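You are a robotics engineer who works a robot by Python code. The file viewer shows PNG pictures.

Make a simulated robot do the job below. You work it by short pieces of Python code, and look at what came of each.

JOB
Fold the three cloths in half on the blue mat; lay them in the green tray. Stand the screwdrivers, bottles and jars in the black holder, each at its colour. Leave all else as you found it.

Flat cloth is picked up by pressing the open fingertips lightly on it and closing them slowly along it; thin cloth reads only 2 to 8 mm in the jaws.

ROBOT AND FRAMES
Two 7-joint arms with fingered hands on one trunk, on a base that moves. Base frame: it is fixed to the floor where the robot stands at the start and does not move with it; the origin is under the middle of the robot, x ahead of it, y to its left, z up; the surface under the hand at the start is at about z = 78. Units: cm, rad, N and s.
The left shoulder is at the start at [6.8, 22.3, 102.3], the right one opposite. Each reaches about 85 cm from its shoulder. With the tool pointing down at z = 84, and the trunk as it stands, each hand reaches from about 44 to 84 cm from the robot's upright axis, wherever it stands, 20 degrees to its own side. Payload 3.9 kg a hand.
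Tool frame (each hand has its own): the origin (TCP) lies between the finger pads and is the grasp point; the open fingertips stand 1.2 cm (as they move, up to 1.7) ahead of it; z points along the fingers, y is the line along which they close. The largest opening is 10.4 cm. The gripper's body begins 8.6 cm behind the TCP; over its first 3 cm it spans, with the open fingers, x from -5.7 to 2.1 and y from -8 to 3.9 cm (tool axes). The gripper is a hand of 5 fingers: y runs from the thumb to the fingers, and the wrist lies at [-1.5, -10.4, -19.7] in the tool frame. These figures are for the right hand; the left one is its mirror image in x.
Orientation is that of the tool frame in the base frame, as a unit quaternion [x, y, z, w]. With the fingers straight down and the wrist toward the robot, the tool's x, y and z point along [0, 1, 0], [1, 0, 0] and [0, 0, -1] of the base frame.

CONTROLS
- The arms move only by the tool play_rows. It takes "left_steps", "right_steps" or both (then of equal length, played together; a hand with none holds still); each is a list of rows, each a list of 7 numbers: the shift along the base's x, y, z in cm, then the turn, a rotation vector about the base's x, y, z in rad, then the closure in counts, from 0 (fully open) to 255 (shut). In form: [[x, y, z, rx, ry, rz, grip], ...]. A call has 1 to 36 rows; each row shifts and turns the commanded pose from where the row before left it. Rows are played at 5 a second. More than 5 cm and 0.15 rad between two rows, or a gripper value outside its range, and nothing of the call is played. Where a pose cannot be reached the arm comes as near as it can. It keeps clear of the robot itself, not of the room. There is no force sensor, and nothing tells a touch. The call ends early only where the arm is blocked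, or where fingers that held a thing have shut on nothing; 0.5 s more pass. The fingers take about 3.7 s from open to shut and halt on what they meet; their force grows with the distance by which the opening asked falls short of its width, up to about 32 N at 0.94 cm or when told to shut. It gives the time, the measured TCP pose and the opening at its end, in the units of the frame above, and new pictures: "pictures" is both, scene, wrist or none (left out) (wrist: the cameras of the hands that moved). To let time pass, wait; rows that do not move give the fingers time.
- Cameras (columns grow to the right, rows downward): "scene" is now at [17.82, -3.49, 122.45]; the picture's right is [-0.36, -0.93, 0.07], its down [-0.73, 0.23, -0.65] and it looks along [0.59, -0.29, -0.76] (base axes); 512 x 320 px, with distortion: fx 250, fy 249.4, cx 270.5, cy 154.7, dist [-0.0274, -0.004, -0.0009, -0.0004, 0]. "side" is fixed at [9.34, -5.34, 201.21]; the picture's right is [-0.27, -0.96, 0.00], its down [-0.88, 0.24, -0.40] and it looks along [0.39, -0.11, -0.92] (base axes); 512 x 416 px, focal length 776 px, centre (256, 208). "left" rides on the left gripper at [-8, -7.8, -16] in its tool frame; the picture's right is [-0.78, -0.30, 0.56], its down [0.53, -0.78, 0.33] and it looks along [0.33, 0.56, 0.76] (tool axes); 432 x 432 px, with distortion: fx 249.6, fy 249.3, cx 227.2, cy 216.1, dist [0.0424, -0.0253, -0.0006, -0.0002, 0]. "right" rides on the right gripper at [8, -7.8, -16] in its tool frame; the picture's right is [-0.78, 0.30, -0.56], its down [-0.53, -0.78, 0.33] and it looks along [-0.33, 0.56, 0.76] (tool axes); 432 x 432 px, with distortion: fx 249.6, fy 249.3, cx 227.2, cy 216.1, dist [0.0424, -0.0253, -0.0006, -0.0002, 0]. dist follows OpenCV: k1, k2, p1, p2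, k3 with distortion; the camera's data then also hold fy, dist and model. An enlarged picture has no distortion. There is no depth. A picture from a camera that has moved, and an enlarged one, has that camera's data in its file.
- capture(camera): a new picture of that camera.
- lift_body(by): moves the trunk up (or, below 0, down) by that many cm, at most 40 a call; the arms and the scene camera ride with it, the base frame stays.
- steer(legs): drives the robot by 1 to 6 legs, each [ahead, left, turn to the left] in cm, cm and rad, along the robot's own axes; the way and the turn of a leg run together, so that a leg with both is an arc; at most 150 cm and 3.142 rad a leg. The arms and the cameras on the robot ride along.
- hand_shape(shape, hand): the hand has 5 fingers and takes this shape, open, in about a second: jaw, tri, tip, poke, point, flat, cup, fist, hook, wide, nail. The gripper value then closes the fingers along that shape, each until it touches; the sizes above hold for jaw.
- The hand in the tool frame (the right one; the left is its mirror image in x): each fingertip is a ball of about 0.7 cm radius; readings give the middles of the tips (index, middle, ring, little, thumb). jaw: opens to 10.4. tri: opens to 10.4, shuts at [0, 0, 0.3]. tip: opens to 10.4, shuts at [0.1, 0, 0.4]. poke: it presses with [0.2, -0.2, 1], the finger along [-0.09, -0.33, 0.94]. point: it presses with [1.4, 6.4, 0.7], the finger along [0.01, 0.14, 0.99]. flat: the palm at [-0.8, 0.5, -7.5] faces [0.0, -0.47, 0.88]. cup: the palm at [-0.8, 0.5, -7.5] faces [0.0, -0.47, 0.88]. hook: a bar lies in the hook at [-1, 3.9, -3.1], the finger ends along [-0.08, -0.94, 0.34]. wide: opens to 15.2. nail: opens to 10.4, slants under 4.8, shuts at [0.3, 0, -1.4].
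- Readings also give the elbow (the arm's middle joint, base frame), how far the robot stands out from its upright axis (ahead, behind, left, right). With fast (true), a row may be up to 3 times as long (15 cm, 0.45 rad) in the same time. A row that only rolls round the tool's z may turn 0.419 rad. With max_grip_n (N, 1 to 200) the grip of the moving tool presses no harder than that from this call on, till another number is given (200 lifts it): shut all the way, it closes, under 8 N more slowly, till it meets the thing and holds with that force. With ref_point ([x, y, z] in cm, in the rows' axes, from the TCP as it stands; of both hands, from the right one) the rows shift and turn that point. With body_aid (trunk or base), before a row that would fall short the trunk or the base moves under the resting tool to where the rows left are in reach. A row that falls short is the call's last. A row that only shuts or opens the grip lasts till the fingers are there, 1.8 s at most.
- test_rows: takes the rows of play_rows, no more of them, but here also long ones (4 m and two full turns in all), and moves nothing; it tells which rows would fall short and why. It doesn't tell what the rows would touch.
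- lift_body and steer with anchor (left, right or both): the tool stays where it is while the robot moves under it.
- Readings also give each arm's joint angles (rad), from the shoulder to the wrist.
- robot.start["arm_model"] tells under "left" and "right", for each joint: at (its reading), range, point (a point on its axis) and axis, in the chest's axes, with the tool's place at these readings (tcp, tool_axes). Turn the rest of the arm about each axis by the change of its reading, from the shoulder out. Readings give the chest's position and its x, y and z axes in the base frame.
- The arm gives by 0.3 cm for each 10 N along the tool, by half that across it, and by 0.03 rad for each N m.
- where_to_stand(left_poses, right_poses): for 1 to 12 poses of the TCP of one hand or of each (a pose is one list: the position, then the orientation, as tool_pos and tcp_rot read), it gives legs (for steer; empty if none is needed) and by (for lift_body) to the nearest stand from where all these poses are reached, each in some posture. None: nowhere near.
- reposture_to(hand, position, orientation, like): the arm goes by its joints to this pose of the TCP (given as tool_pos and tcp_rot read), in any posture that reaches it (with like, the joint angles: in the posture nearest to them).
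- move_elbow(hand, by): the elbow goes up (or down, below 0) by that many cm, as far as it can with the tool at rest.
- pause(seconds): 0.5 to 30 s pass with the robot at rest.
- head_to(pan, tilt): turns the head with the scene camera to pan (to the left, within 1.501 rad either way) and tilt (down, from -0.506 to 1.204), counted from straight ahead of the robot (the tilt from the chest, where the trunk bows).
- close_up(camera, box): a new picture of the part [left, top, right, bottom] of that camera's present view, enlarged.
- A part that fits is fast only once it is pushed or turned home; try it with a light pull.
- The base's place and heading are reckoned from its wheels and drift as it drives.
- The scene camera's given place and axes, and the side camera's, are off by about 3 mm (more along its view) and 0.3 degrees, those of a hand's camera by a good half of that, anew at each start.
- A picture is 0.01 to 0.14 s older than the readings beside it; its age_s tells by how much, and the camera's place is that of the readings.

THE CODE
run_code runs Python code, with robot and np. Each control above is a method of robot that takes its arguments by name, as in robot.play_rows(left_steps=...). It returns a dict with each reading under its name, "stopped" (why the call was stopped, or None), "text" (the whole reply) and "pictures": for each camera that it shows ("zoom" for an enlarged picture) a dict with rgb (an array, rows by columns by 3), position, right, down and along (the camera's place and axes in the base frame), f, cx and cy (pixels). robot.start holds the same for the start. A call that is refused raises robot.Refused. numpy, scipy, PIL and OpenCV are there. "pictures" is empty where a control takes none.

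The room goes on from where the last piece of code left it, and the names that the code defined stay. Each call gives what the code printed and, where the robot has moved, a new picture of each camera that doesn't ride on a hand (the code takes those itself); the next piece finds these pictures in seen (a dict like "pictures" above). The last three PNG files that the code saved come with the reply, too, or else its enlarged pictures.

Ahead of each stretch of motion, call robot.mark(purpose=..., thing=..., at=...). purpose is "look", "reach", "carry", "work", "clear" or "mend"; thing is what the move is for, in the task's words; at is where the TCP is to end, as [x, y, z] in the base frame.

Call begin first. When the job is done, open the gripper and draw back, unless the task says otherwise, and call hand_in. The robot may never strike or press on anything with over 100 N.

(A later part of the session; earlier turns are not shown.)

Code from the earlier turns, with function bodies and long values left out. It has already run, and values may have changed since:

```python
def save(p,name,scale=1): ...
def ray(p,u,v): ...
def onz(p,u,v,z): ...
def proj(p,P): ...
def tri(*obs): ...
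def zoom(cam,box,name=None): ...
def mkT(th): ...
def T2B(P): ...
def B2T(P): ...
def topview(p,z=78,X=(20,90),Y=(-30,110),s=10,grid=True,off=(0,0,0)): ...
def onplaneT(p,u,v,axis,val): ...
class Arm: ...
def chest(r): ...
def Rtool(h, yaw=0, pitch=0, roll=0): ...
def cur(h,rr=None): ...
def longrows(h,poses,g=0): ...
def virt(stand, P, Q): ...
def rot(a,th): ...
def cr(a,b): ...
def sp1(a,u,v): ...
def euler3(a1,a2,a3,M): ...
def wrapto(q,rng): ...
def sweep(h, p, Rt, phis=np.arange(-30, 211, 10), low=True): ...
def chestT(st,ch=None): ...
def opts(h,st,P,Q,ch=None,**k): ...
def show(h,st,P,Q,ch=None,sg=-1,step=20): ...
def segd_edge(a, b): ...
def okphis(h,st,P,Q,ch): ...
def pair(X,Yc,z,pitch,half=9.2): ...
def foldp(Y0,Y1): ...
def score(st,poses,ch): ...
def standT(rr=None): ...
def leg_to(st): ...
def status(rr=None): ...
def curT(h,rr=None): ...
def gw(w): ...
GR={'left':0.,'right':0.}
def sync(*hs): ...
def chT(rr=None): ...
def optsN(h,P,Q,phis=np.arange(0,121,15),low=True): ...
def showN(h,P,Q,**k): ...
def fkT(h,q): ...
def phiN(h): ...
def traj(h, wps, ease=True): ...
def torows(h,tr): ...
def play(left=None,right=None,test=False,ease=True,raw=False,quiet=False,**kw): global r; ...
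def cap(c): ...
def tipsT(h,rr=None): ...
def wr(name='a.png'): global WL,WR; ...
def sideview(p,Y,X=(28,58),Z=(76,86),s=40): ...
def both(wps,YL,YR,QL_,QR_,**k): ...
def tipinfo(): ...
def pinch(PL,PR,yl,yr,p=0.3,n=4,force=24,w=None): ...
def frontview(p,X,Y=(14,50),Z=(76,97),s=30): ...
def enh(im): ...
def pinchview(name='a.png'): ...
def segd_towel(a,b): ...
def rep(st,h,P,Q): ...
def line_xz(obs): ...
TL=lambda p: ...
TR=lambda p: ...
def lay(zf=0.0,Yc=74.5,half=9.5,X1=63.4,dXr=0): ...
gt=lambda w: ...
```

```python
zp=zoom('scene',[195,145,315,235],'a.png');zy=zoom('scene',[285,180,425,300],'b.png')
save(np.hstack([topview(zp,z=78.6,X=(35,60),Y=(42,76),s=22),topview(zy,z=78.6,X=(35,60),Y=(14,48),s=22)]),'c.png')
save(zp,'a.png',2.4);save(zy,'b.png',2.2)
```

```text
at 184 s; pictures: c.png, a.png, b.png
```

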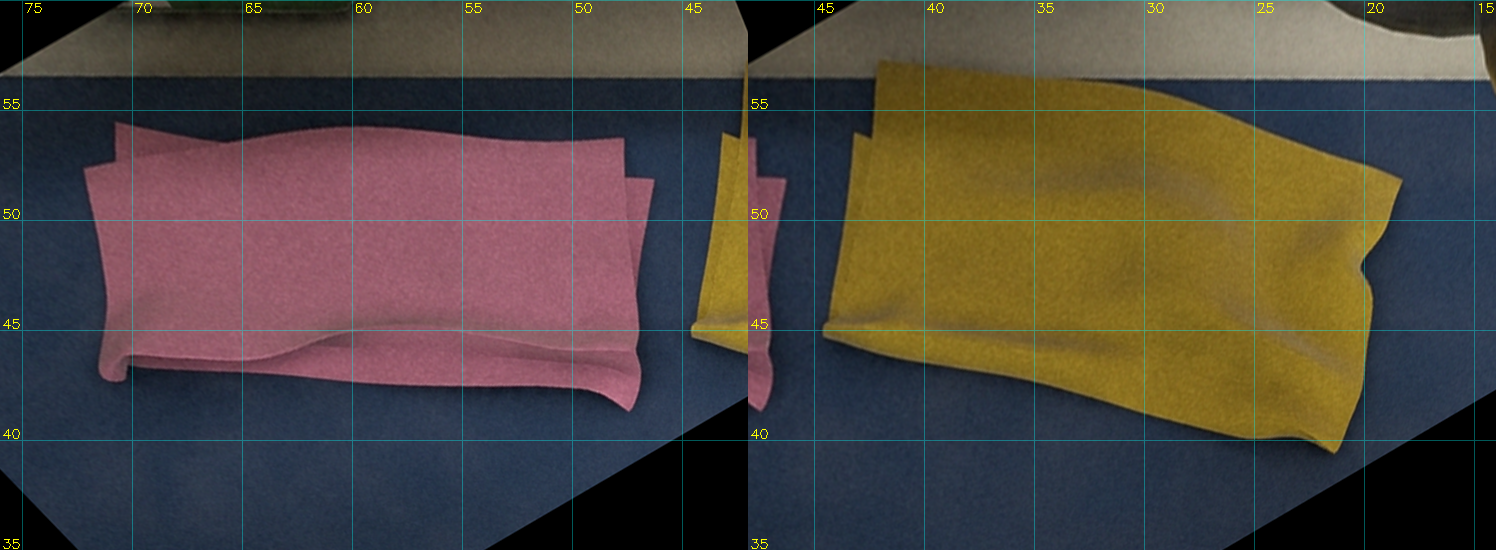

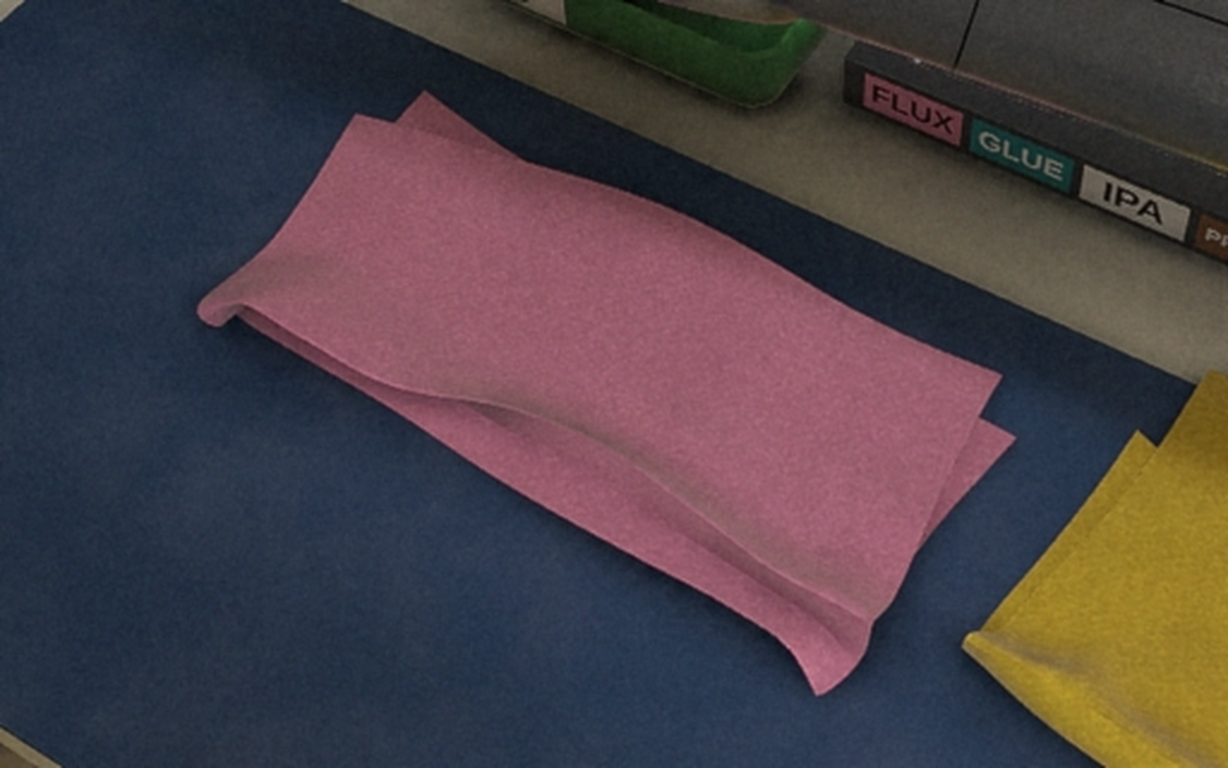

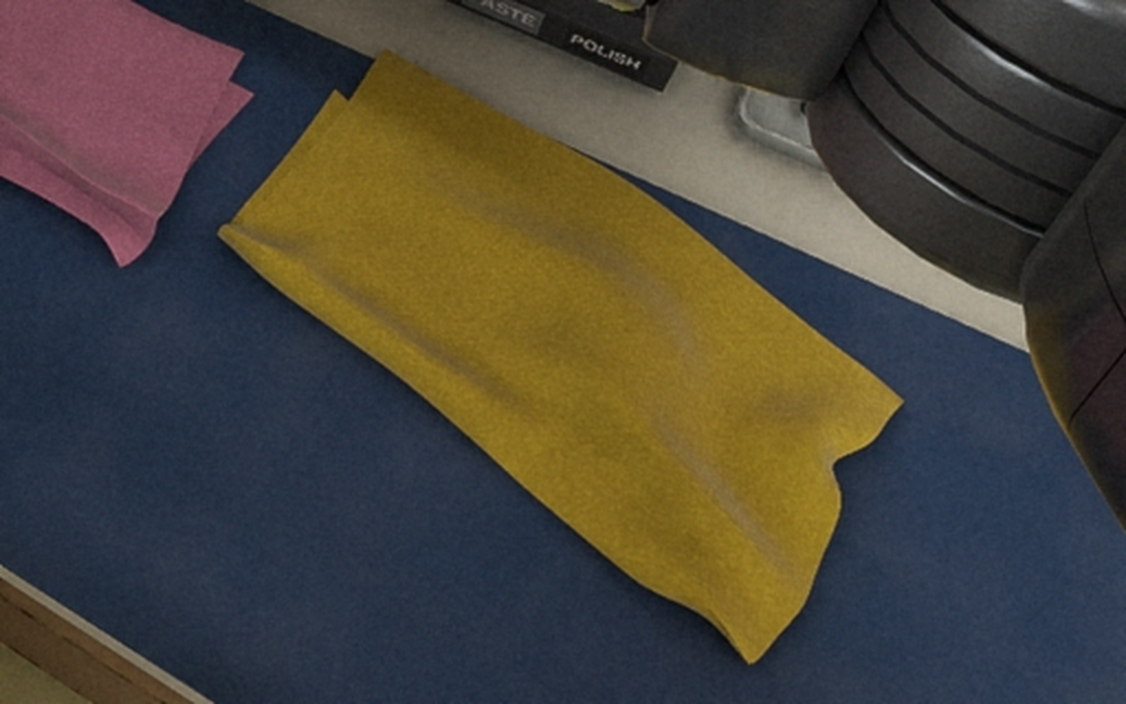

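```python
robot.mark(purpose="reach",thing="folded pink cloth",at=list(T2B([43.6,68.0,79.4])))
r=robot.hand_shape(shape='tip',hand='right');GR['right']=0.;sync()
QL=Rtool('left',-4,2,0);QR=Rtool('right',10,2,0)
play(left=[(7,[49,71,87.5],Rtool('left',7,7,0),gt(3.0)),(6,[43.5,68.0,83],QL,gt(3.1))],right=[(7,[49,52,87.5],Rtool('right',20,7,0),gt(5)),(6,[43.0,49.0,83],QR,gt(3.4))]);tipinfo()
wr();save(np.hstack([topview(p,z=79,X=(35,60),Y=(42,76),s=22) for p in(WL,WR)]),'c.png')
```

```text
left T [43.53 67.99 83.04] err [ 0.03 -0.01  0.04] rerr [ 0.  -0.2 -0.2] w 3.2 elb [ 4. 78. 96.] phi 60
right T [43.05 49.1  82.95] err [ 0.05  0.1  -0.05] rerr [0.  0.2 0.1] w 3.7 elb [45. 18. 98.] phi 68
left [[-0.02, 2.27, 0.39], [0.95, -0.42, -4.71], [-0.02, -2.34, 0.29]] zb [82.04 87.03 81.86]
right [[-0.07, 2.51, 0.43], [-0.91, -0.43, -4.73], [0.02, -2.62, 0.21]] zb [81.9  86.96 81.86]
at 189 s; pictures: scene, side, a.png, c.png
```

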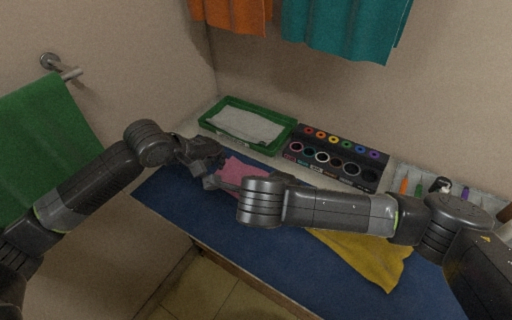

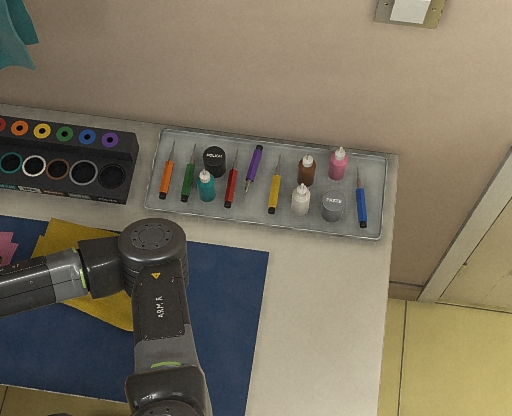

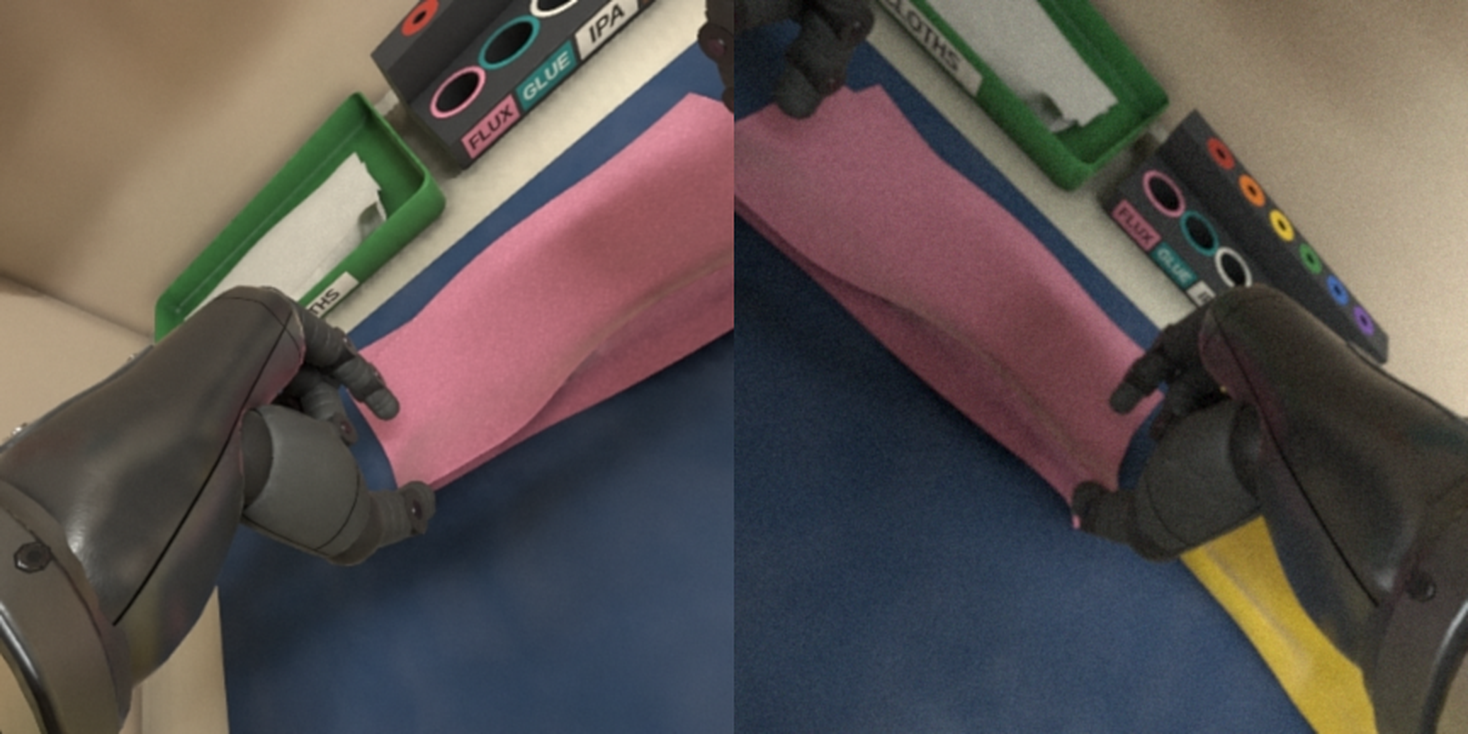

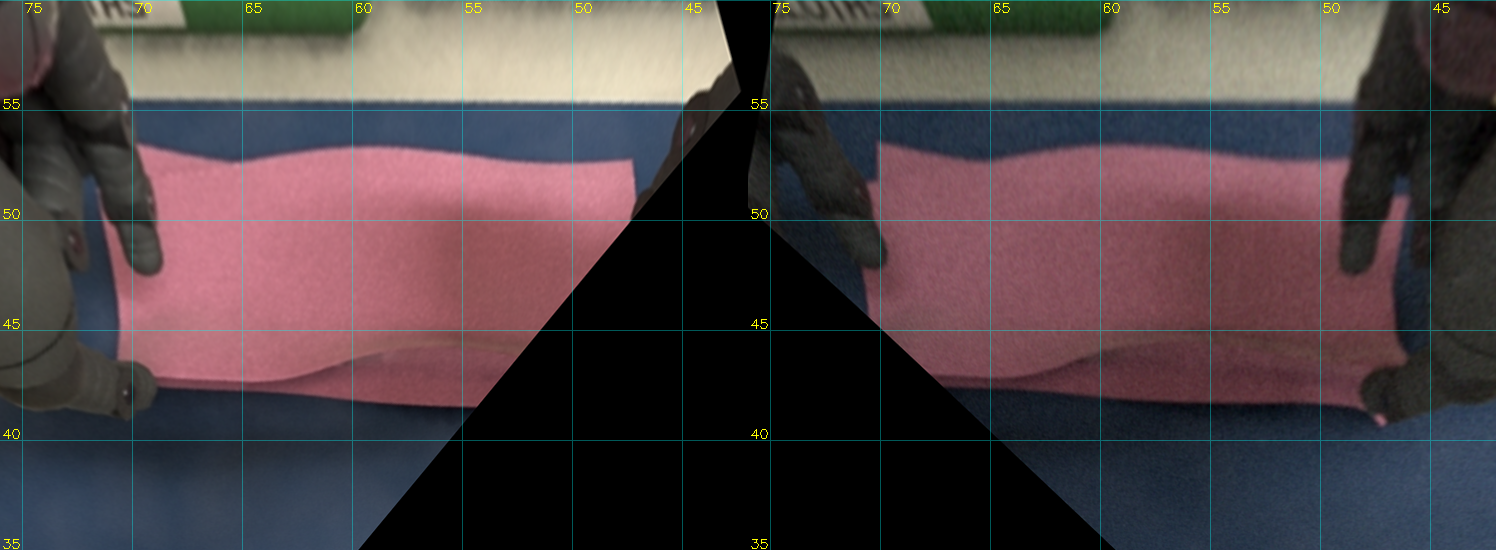

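```python
def foldpinch(PL,PR,QL,QR):
    play(left=[(2,np.array(PL)+[0,0,1.6],QL,None),(3,PL,QL,None)],right=[(2,np.array(PR)+[0,0,1.6],QR,None),(3,PR,QR,None)]);tipinfo()
    pinchview('a.png')
    play(left=[(1,None,None,255),(2,None,None,255)],right=[(1,None,None,255),(2,None,None,255)],ease=False,max_grip_n=20);tipinfo()
    if r['stopped']: sync()
    pinchview('b.png')
foldpinch([43.4,68.0,79.4],[42.85,49.2,79.38],QL,QR)
```

```text
left T [43.46 67.99 79.64] err [ 0.06 -0.01  0.24] rerr [ 0.  -0.2 -0.2] w 3.23 elb [ 3. 77. 94.] phi 60
right T [42.89 49.2  79.54] err [0.04 0.   0.16] rerr [0.  0.2 0.1] w 3.7 elb [44. 18. 96.] phi 68
left [[-0.02, 2.27, 0.39], [0.95, -0.42, -4.71], [-0.02, -2.53, 0.25]] zb [78.64 83.63 78.49]
right [[-0.07, 2.51, 0.43], [-0.91, -0.43, -4.73], [0.02, -2.62, 0.21]] zb [78.49 83.55 78.45]
left T [43.41 67.94 79.65] err [ 0.01 -0.06  0.25] rerr [-0.  -0.3 -0.2] w 0.0 elb [ 3. 77. 94.] phi 60
right T [42.83 49.32 79.6 ] err [-0.02  0.12  0.22] rerr [0.3 0.2 0.1] w 0.0 elb [44. 18. 96.] phi 68
left [[-0.2, 0.42, 0.46], [0.96, -0.31, -5.93], [-0.12, -1.04, 0.27]] zb [78.51 84.86 78.54]
right [[0.24, 0.51, 0.36], [-0.83, -0.31, -5.64], [-0.1, -0.9, 0.36]] zb [78.56 84.52 78.41]
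at 194 s; pictures: scene, side, a.png, b.png
```

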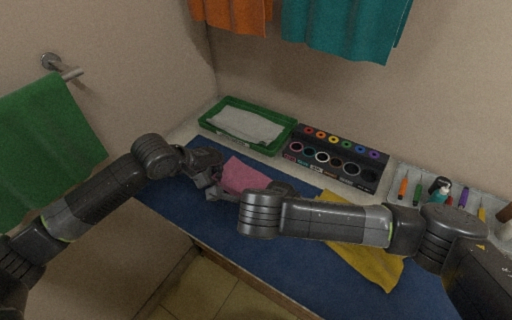

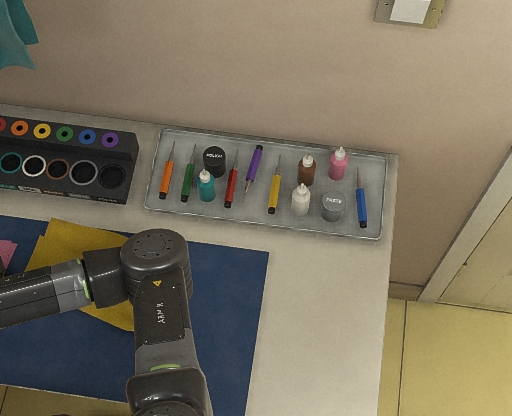

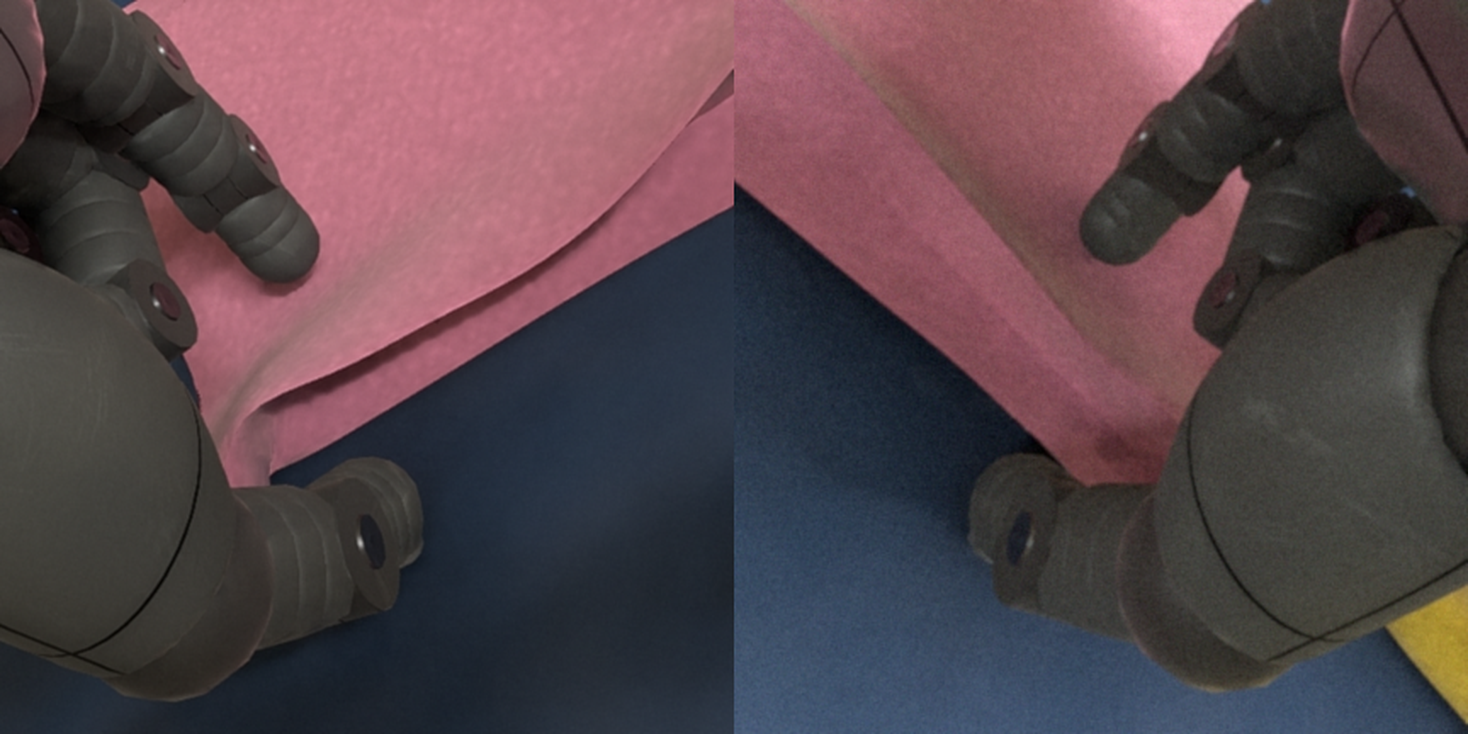

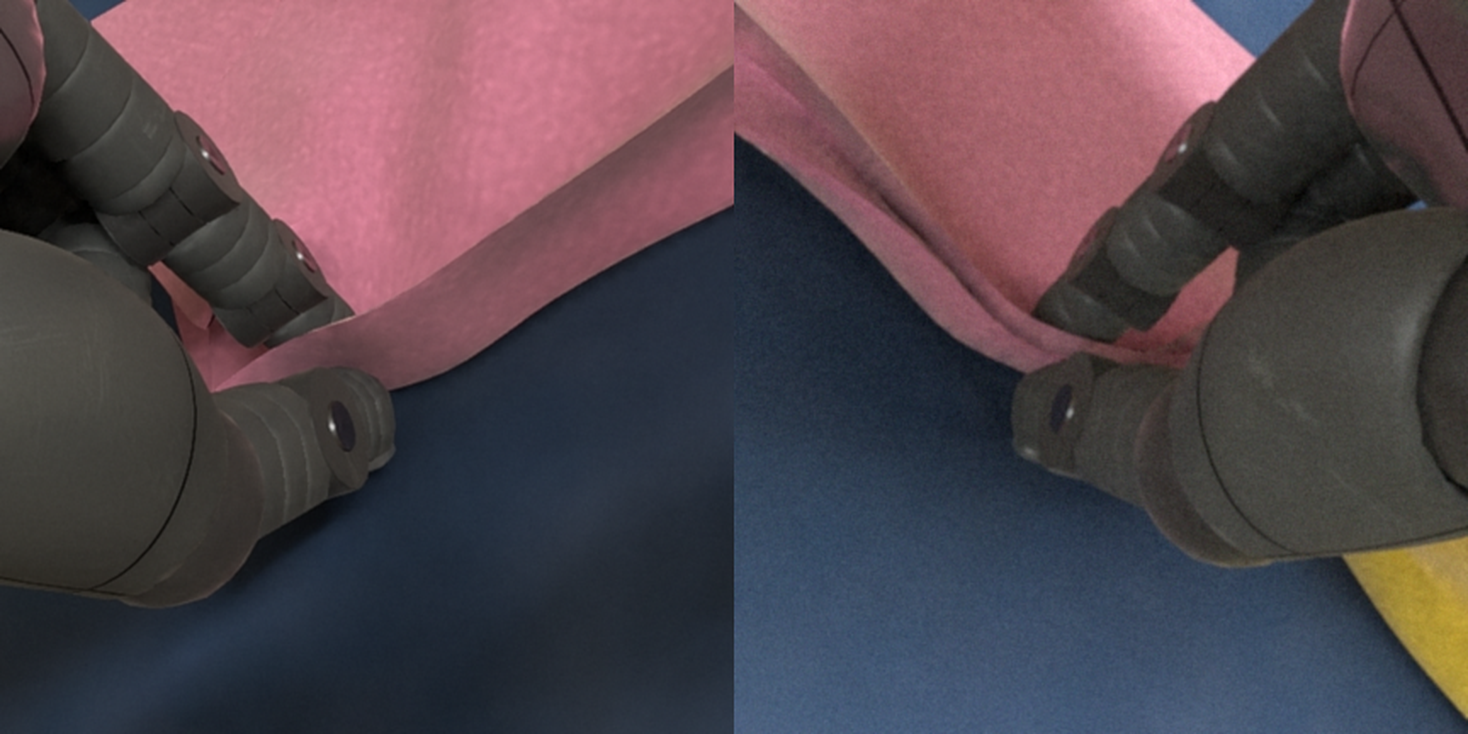

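```python
robot.mark(purpose="carry",thing="folded pink cloth",at=list(T2B([63.4,84,82])))
play(left=[(3,[44.6,68.0,81.6],None,255),(7,[53,68.5,91],Rtool('left',4,16,0),255),(5,[61,75,94.6],Rtool('left',13,28,0),255),(5,[68.5,83.2,94.2],TL(36),255),(4,[74.0,83.9,93],TL(36),255),(2,None,None,255)],
     right=[(3,[44.1,49.2,81.6],None,255),(7,[52.8,49.7,91],Rtool('right',17,16,0),255),(5,[61,56.2,94.6],Rtool('right',25,28,0),255),(5,[68.5,64.4,94.2],TR(36),255),(4,[74.0,65.1,93],TR(36),255),(2,None,None,255)])
wr();z=zoom('scene',[150,60,330,180],'b.png');save(np.hstack([frontview(p,74,Y=(58,92),Z=(77,96),s=22) for p in(WR,z)]),'c.png')
```

```text
left T [74.03 83.94 92.99] err [ 0.03  0.04 -0.01] rerr [-0.  -0.2 -0.1] w 0.0 elb [ 25.  69. 101.] phi 38
right T [74.05 65.16 92.93] err [ 0.05  0.06 -0.07] rerr [-0.2  0.3  0.1] w 0.0 elb [ 46.  25. 106.] phi 82
at 200 s; pictures: scene, side, a.png, b.png, c.png
```

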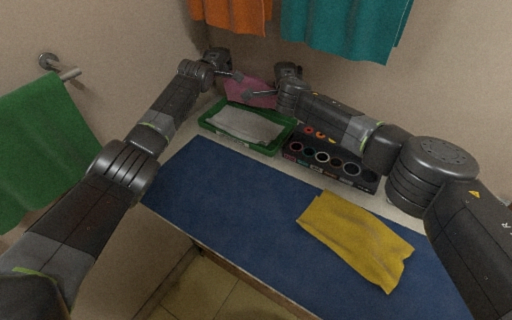

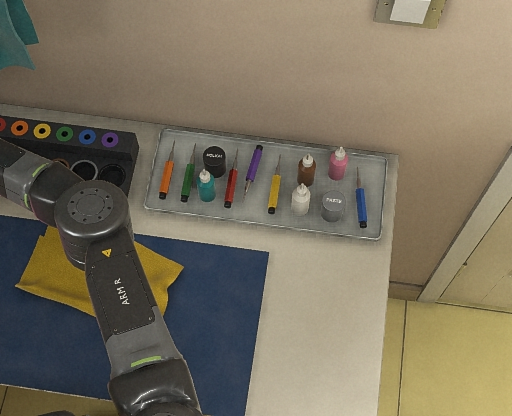

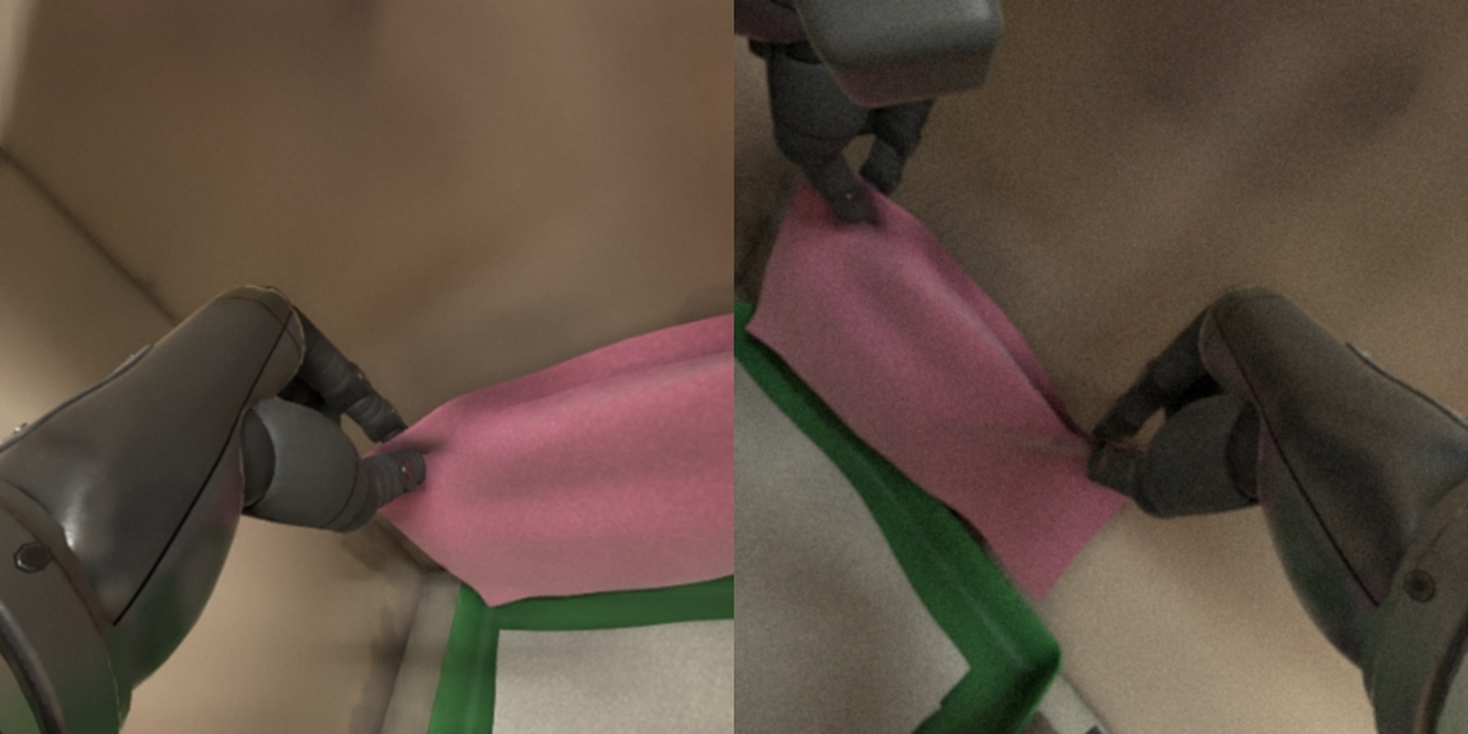

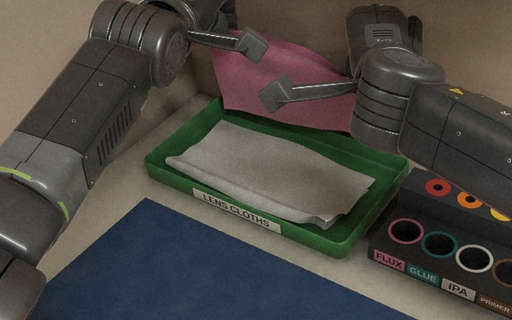

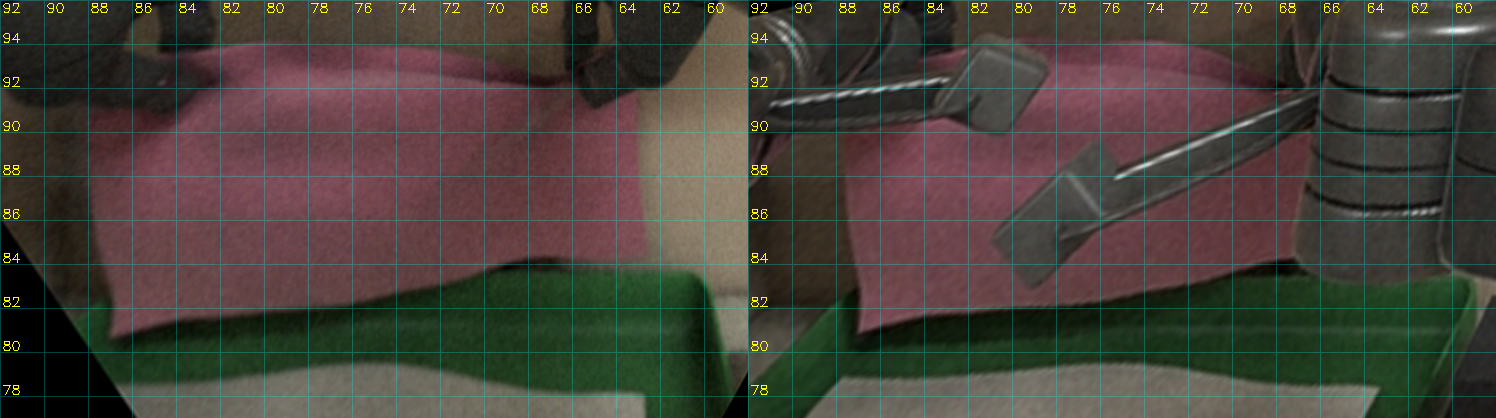

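```python
lay(zf=1.0,Yc=74.3,half=9.4,X1=63.3,dXr=0.4)
wr();z=zoom('scene',[150,60,330,180],'b.png');save(np.hstack([topview(p,z=79.3,X=(55,82),Y=(55,93),s=19) for p in(WL,WR)]),'c.png')
```

```text
left T [63.25 83.66 82.24] err [-0.05 -0.04 -0.06] rerr [ 0.1 -0.1 -0.1] w 0.0 elb [16. 73. 94.] phi 44
right T [63.83 64.97 82.2 ] err [ 0.13  0.07 -0.1 ] rerr [-0.  -0.  -0.1] w 0.0 elb [ 44.  25. 101.] phi 78
at 203 s; pictures: scene, side, a.png, b.png, c.png
```

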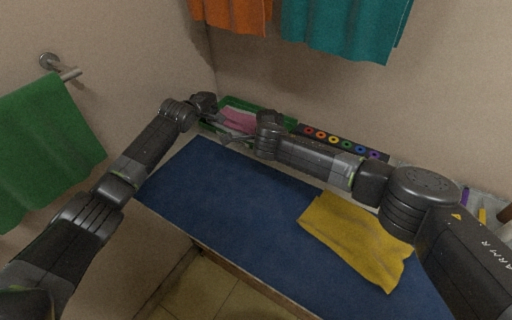

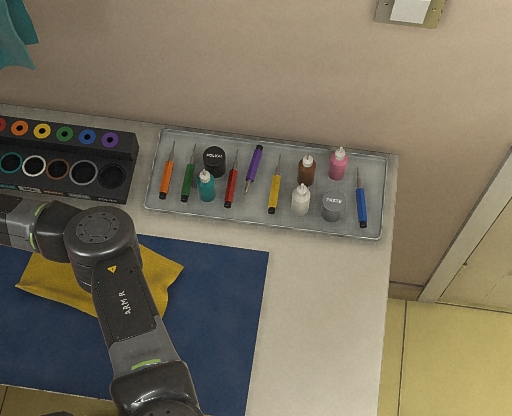

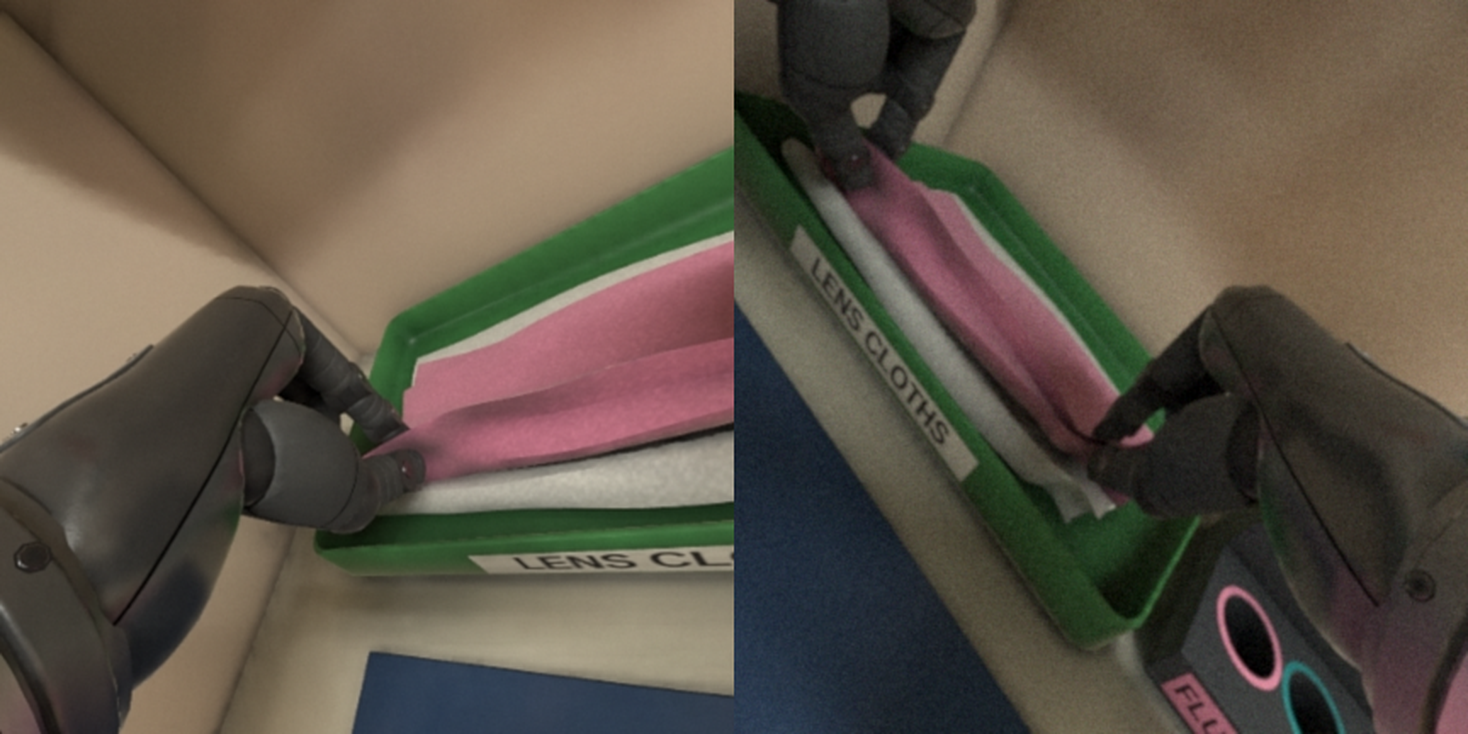

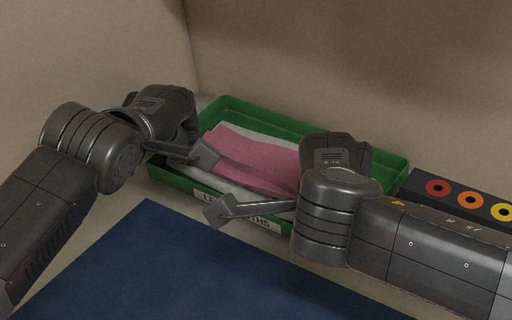

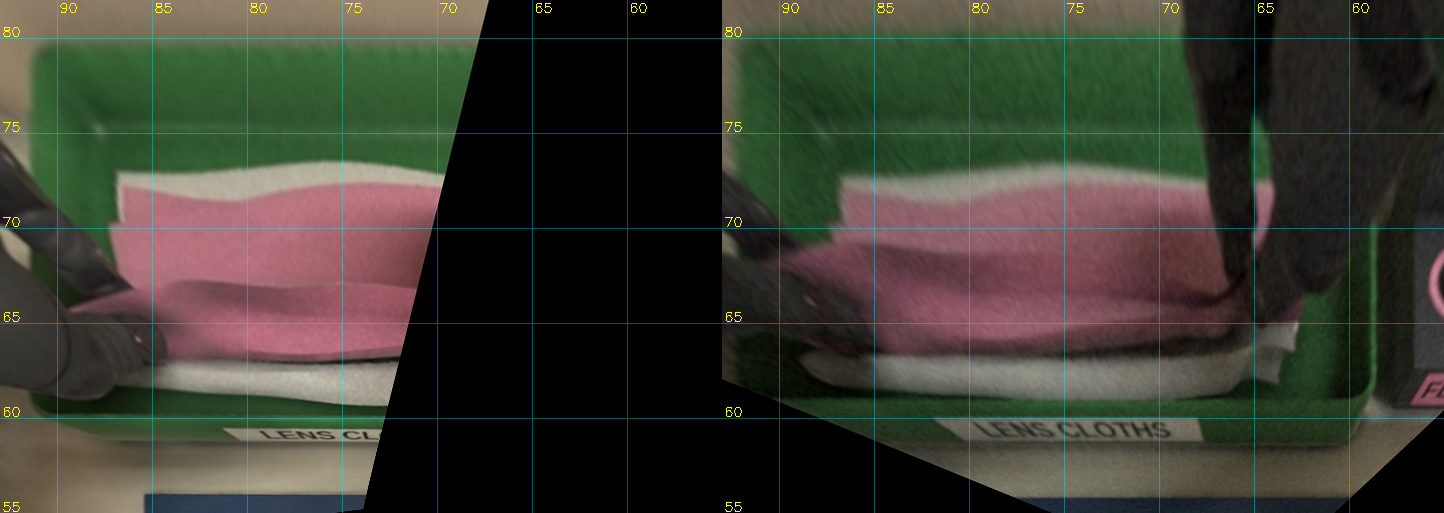

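```python
play(left=[(2,[62.2,83.7,82.3],TL(26),255)],right=[(2,[62.7,64.9,82.2],TR(26),255)],quiet=True)
robot.mark(purpose="clear",thing="folded pink cloth",at=list(T2B([57,77,89])))
play(left=[(4,[61.8,83.7,82.9],TL(24),gt(2.2)),(5,[58.5,81,88.5],TL(18),gt(3.1))],right=[(4,[62.3,64.9,82.8],TR(24),gt(2.2)),(5,[58.5,62,88.5],TR(18),gt(3.3))])
wr();z=zoom('scene',[150,60,330,180],'b.png');save(np.hstack([topview(p,z=79.3,X=(55,82),Y=(55,93),s=19) for p in(WL,WR)]),'c.png')
```

```text
left T [58.47 81.02 88.48] err [-0.03  0.02 -0.02] rerr [-0.  -0.4 -0.1] w 3.3 elb [14. 75. 96.] phi 46
right T [58.59 62.05 88.45] err [ 0.09  0.05 -0.05] rerr [0.  0.3 0.1] w 3.56 elb [ 47.  22. 104.] phi 78
at 207 s; pictures: scene, side, a.png, b.png, c.png
```

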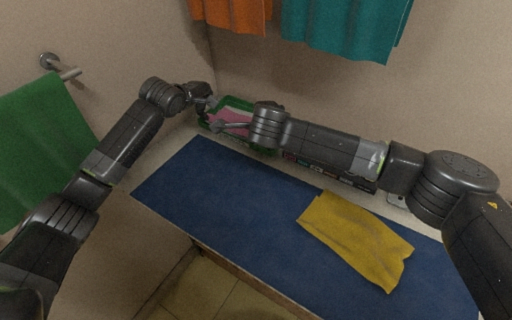

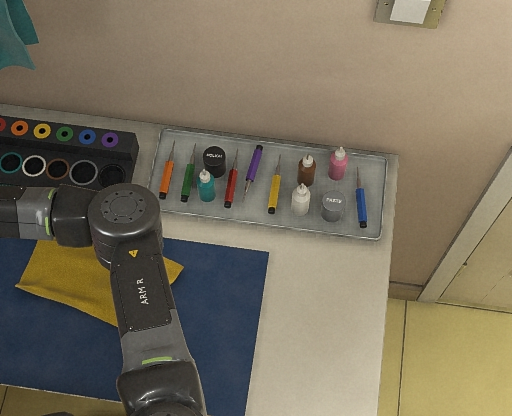

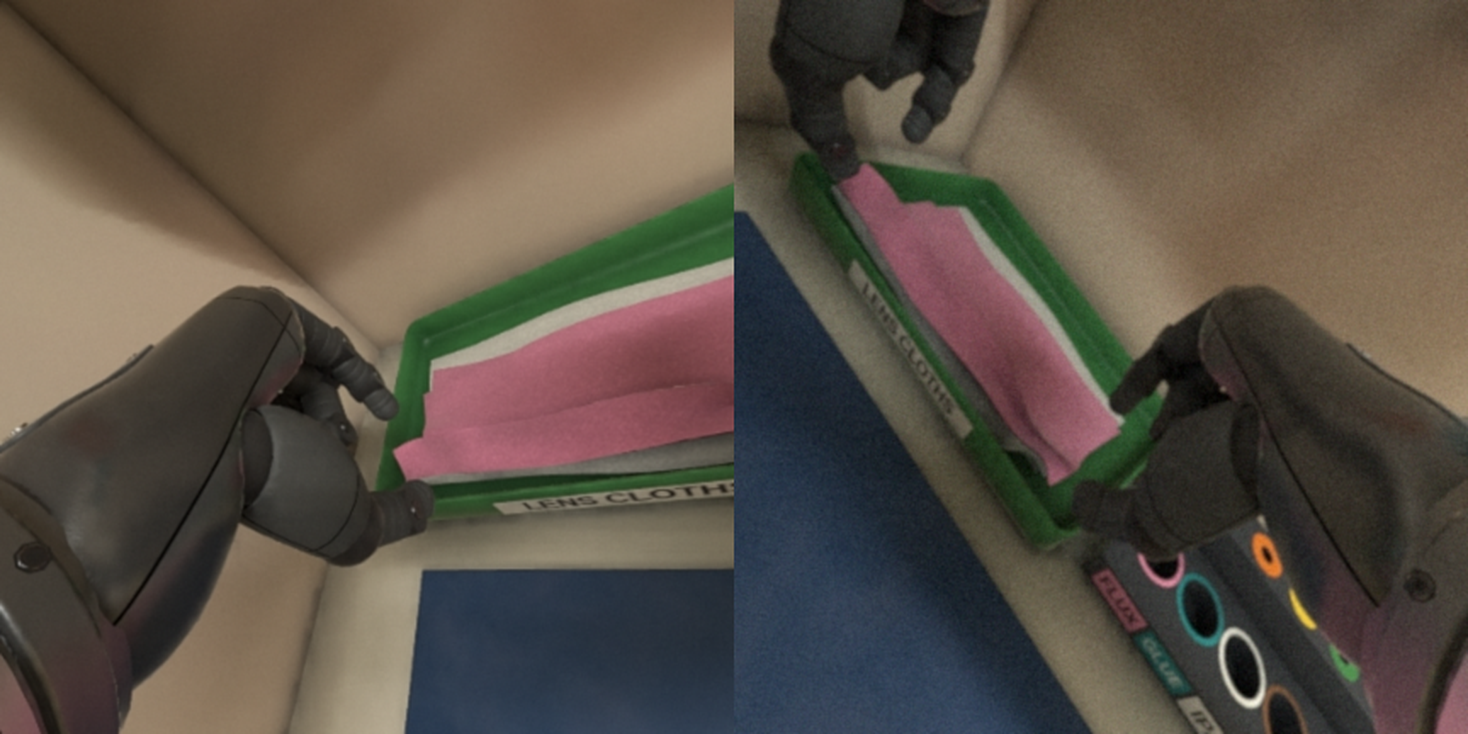

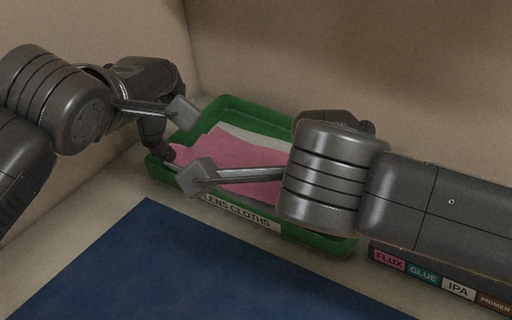

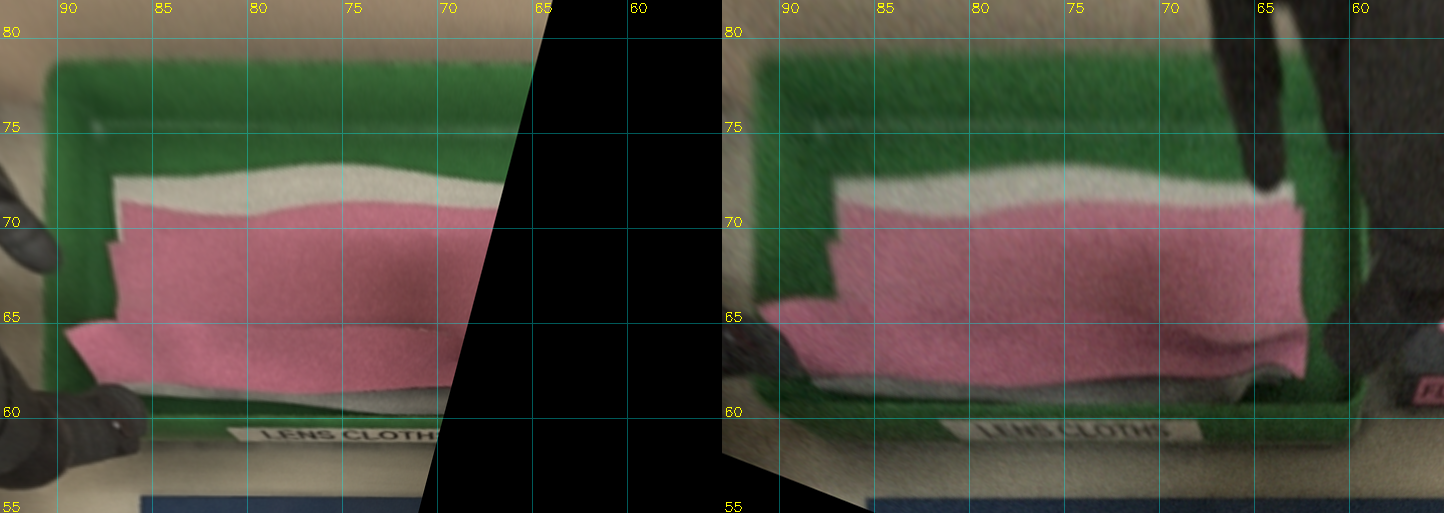

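```python
a=zoom('left',[215,180,432,310]);b=zoom('right',[30,70,260,300]);save(a,'a.png',2.6);save(b,'b.png',2.2)
for n,(ul,vl),(ur,vr) in[('peak',(394,451),(130,165)),('topcorner',(425,394),(177,202)),('botcorner',(433,370),(223,208))]:
    X,e=tri((WL,ul/1.7,vl/1.7),(WR,ur/1.7,vr/1.7));print(n,B2T(X),e)
```

```text
peak [62.04 86.22 82.83] [0.02824649694483734, 0.028246496944854926]
topcorner [68.53 87.5  78.98] [0.7839548994397649, 0.7839548994397896]
botcorner [71.07 86.4  79.64] [0.0396184747561698, 0.03961847475616943]
at 207 s; pictures: a.png, b.png
```

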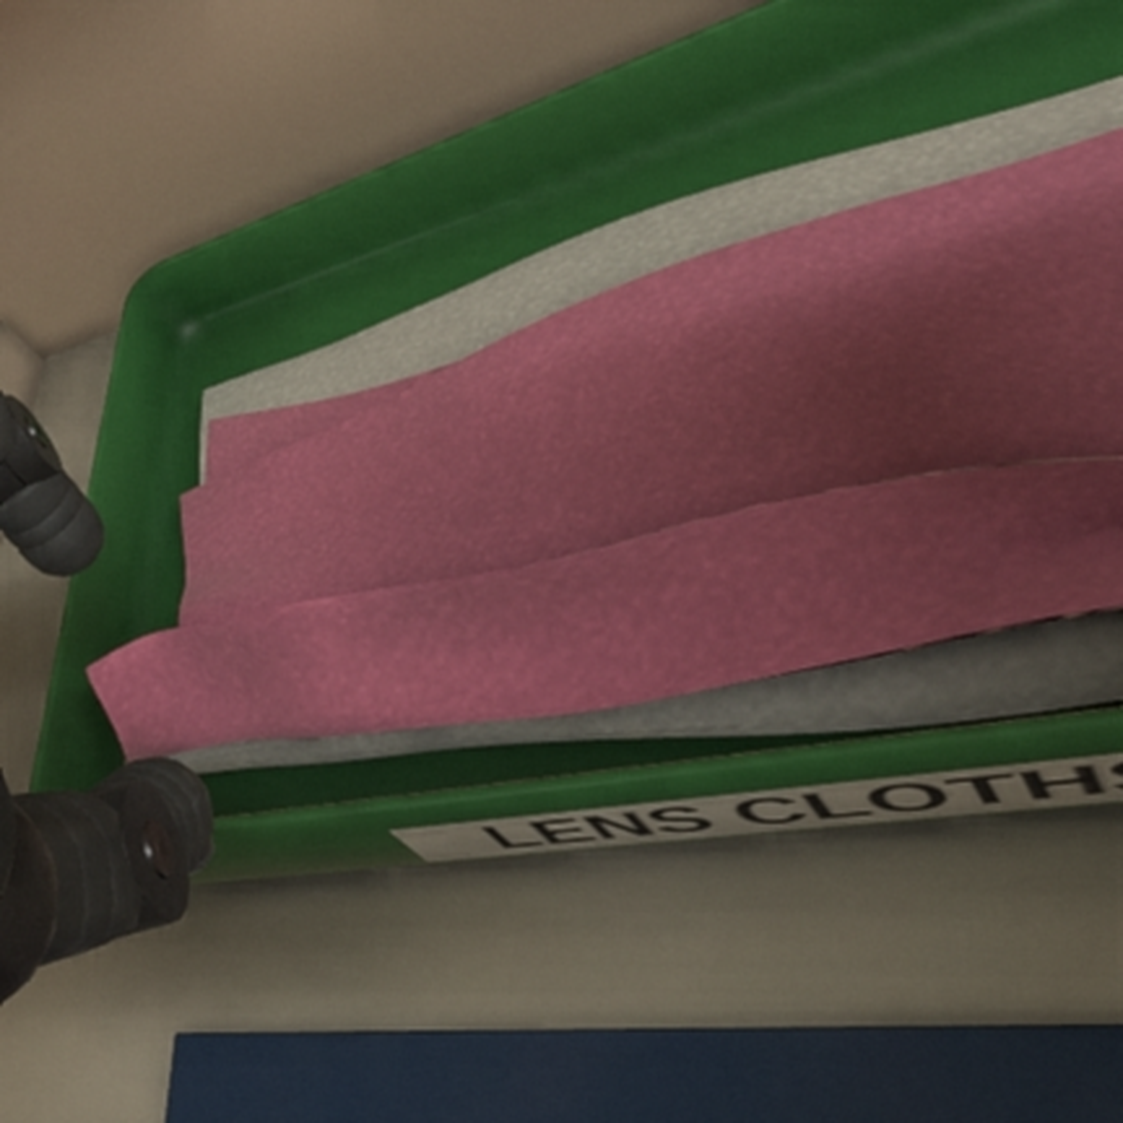

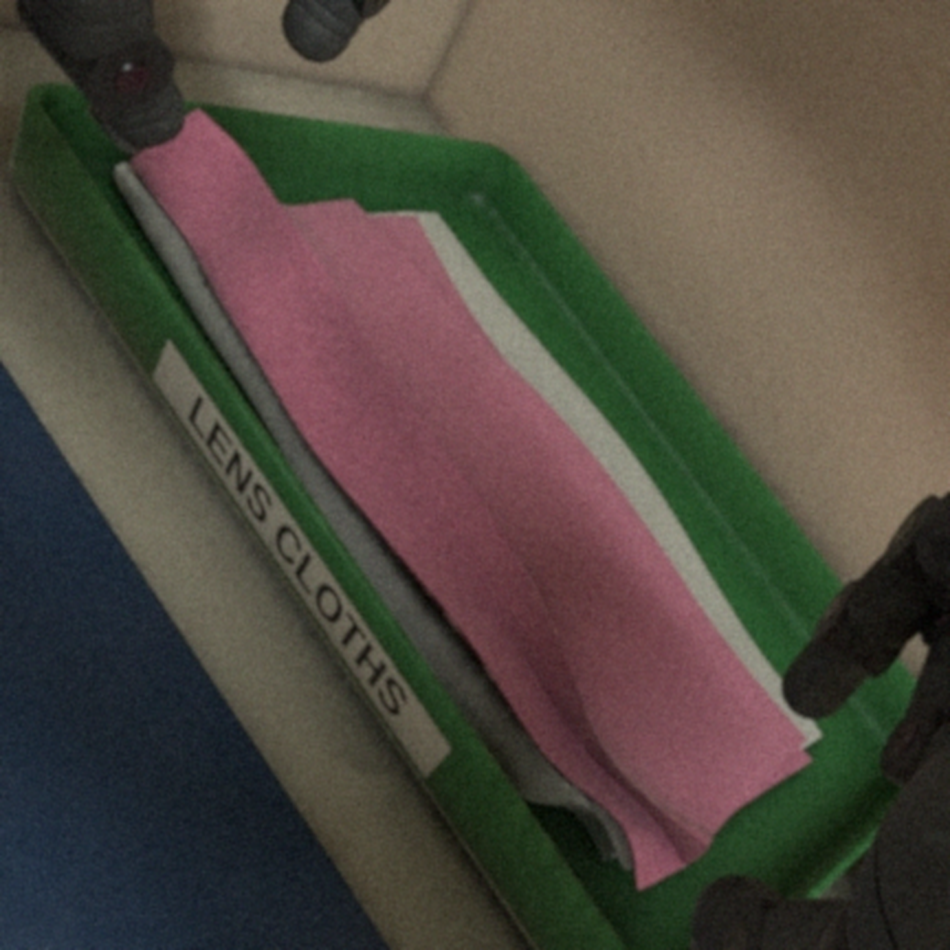

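```python
robot.mark(purpose="work",thing="folded pink cloth",at=list(T2B([70.3,82.8,79.8])))
sync()
Qs=Rtool('left',8,8,0)
play(left=[(6,[66.3,82.8,86],Qs,gt(0.4)),(4,[67.0,82.8,79.78],Qs,gt(0.4)),(5,[70.2,82.8,79.78],Qs,None),(4,[68.5,82,87],Rtool('left',12,14,0),None)],
     right=[(6,[54,54,88.5],Rtool('right',25,12,0),None),(13,None,None,None)])
wr();z=zoom('scene',[150,60,330,180],'b.png');save(np.hstack([topview(p,z=79.3,X=(55,82),Y=(55,93),s=19) for p in(WL,WR)]),'c.png')
```

```text
TEST ['left hand would fall short: row 11, 12, 13, 14 (row 11: the arm is stretched; short by 0.5 cm and 0.0 rad; another posture of the arm reaches the last pose; with body_aid the robot looks for a place from which the rows are in reach)']
Traceback (most recent call last):
  File "code74", line 4, in <module>
    play(left=[(6,[66.3,82.8,86],Qs,gt(0.4)),(4,[67.0,82.8,79.78],Qs,gt(0.4)),(5,[70.2,82.8,79.78],Qs,None),(4,[68.5,82,87],Rtool('left',12,14,0),None)],
    ~~~~^^^^^^^^^^^^^^^^^^^^^^^^^^^^^^^^^^^^^^^^^^^^^^^^^^^^^^^^^^^^^^^^^^^^^^^^^^^^^^^^^^^^^^^^^^^^^^^^^^^^^^^^^^^^^^^^^^^^^^^^^^^^^^^^^^^^^^^^^^^^^^^^^
  File "code16", line 50, in play
    assert test,'not played'
           ^^^^
AssertionError: not played
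at 207 s; pictures: scene, side
```

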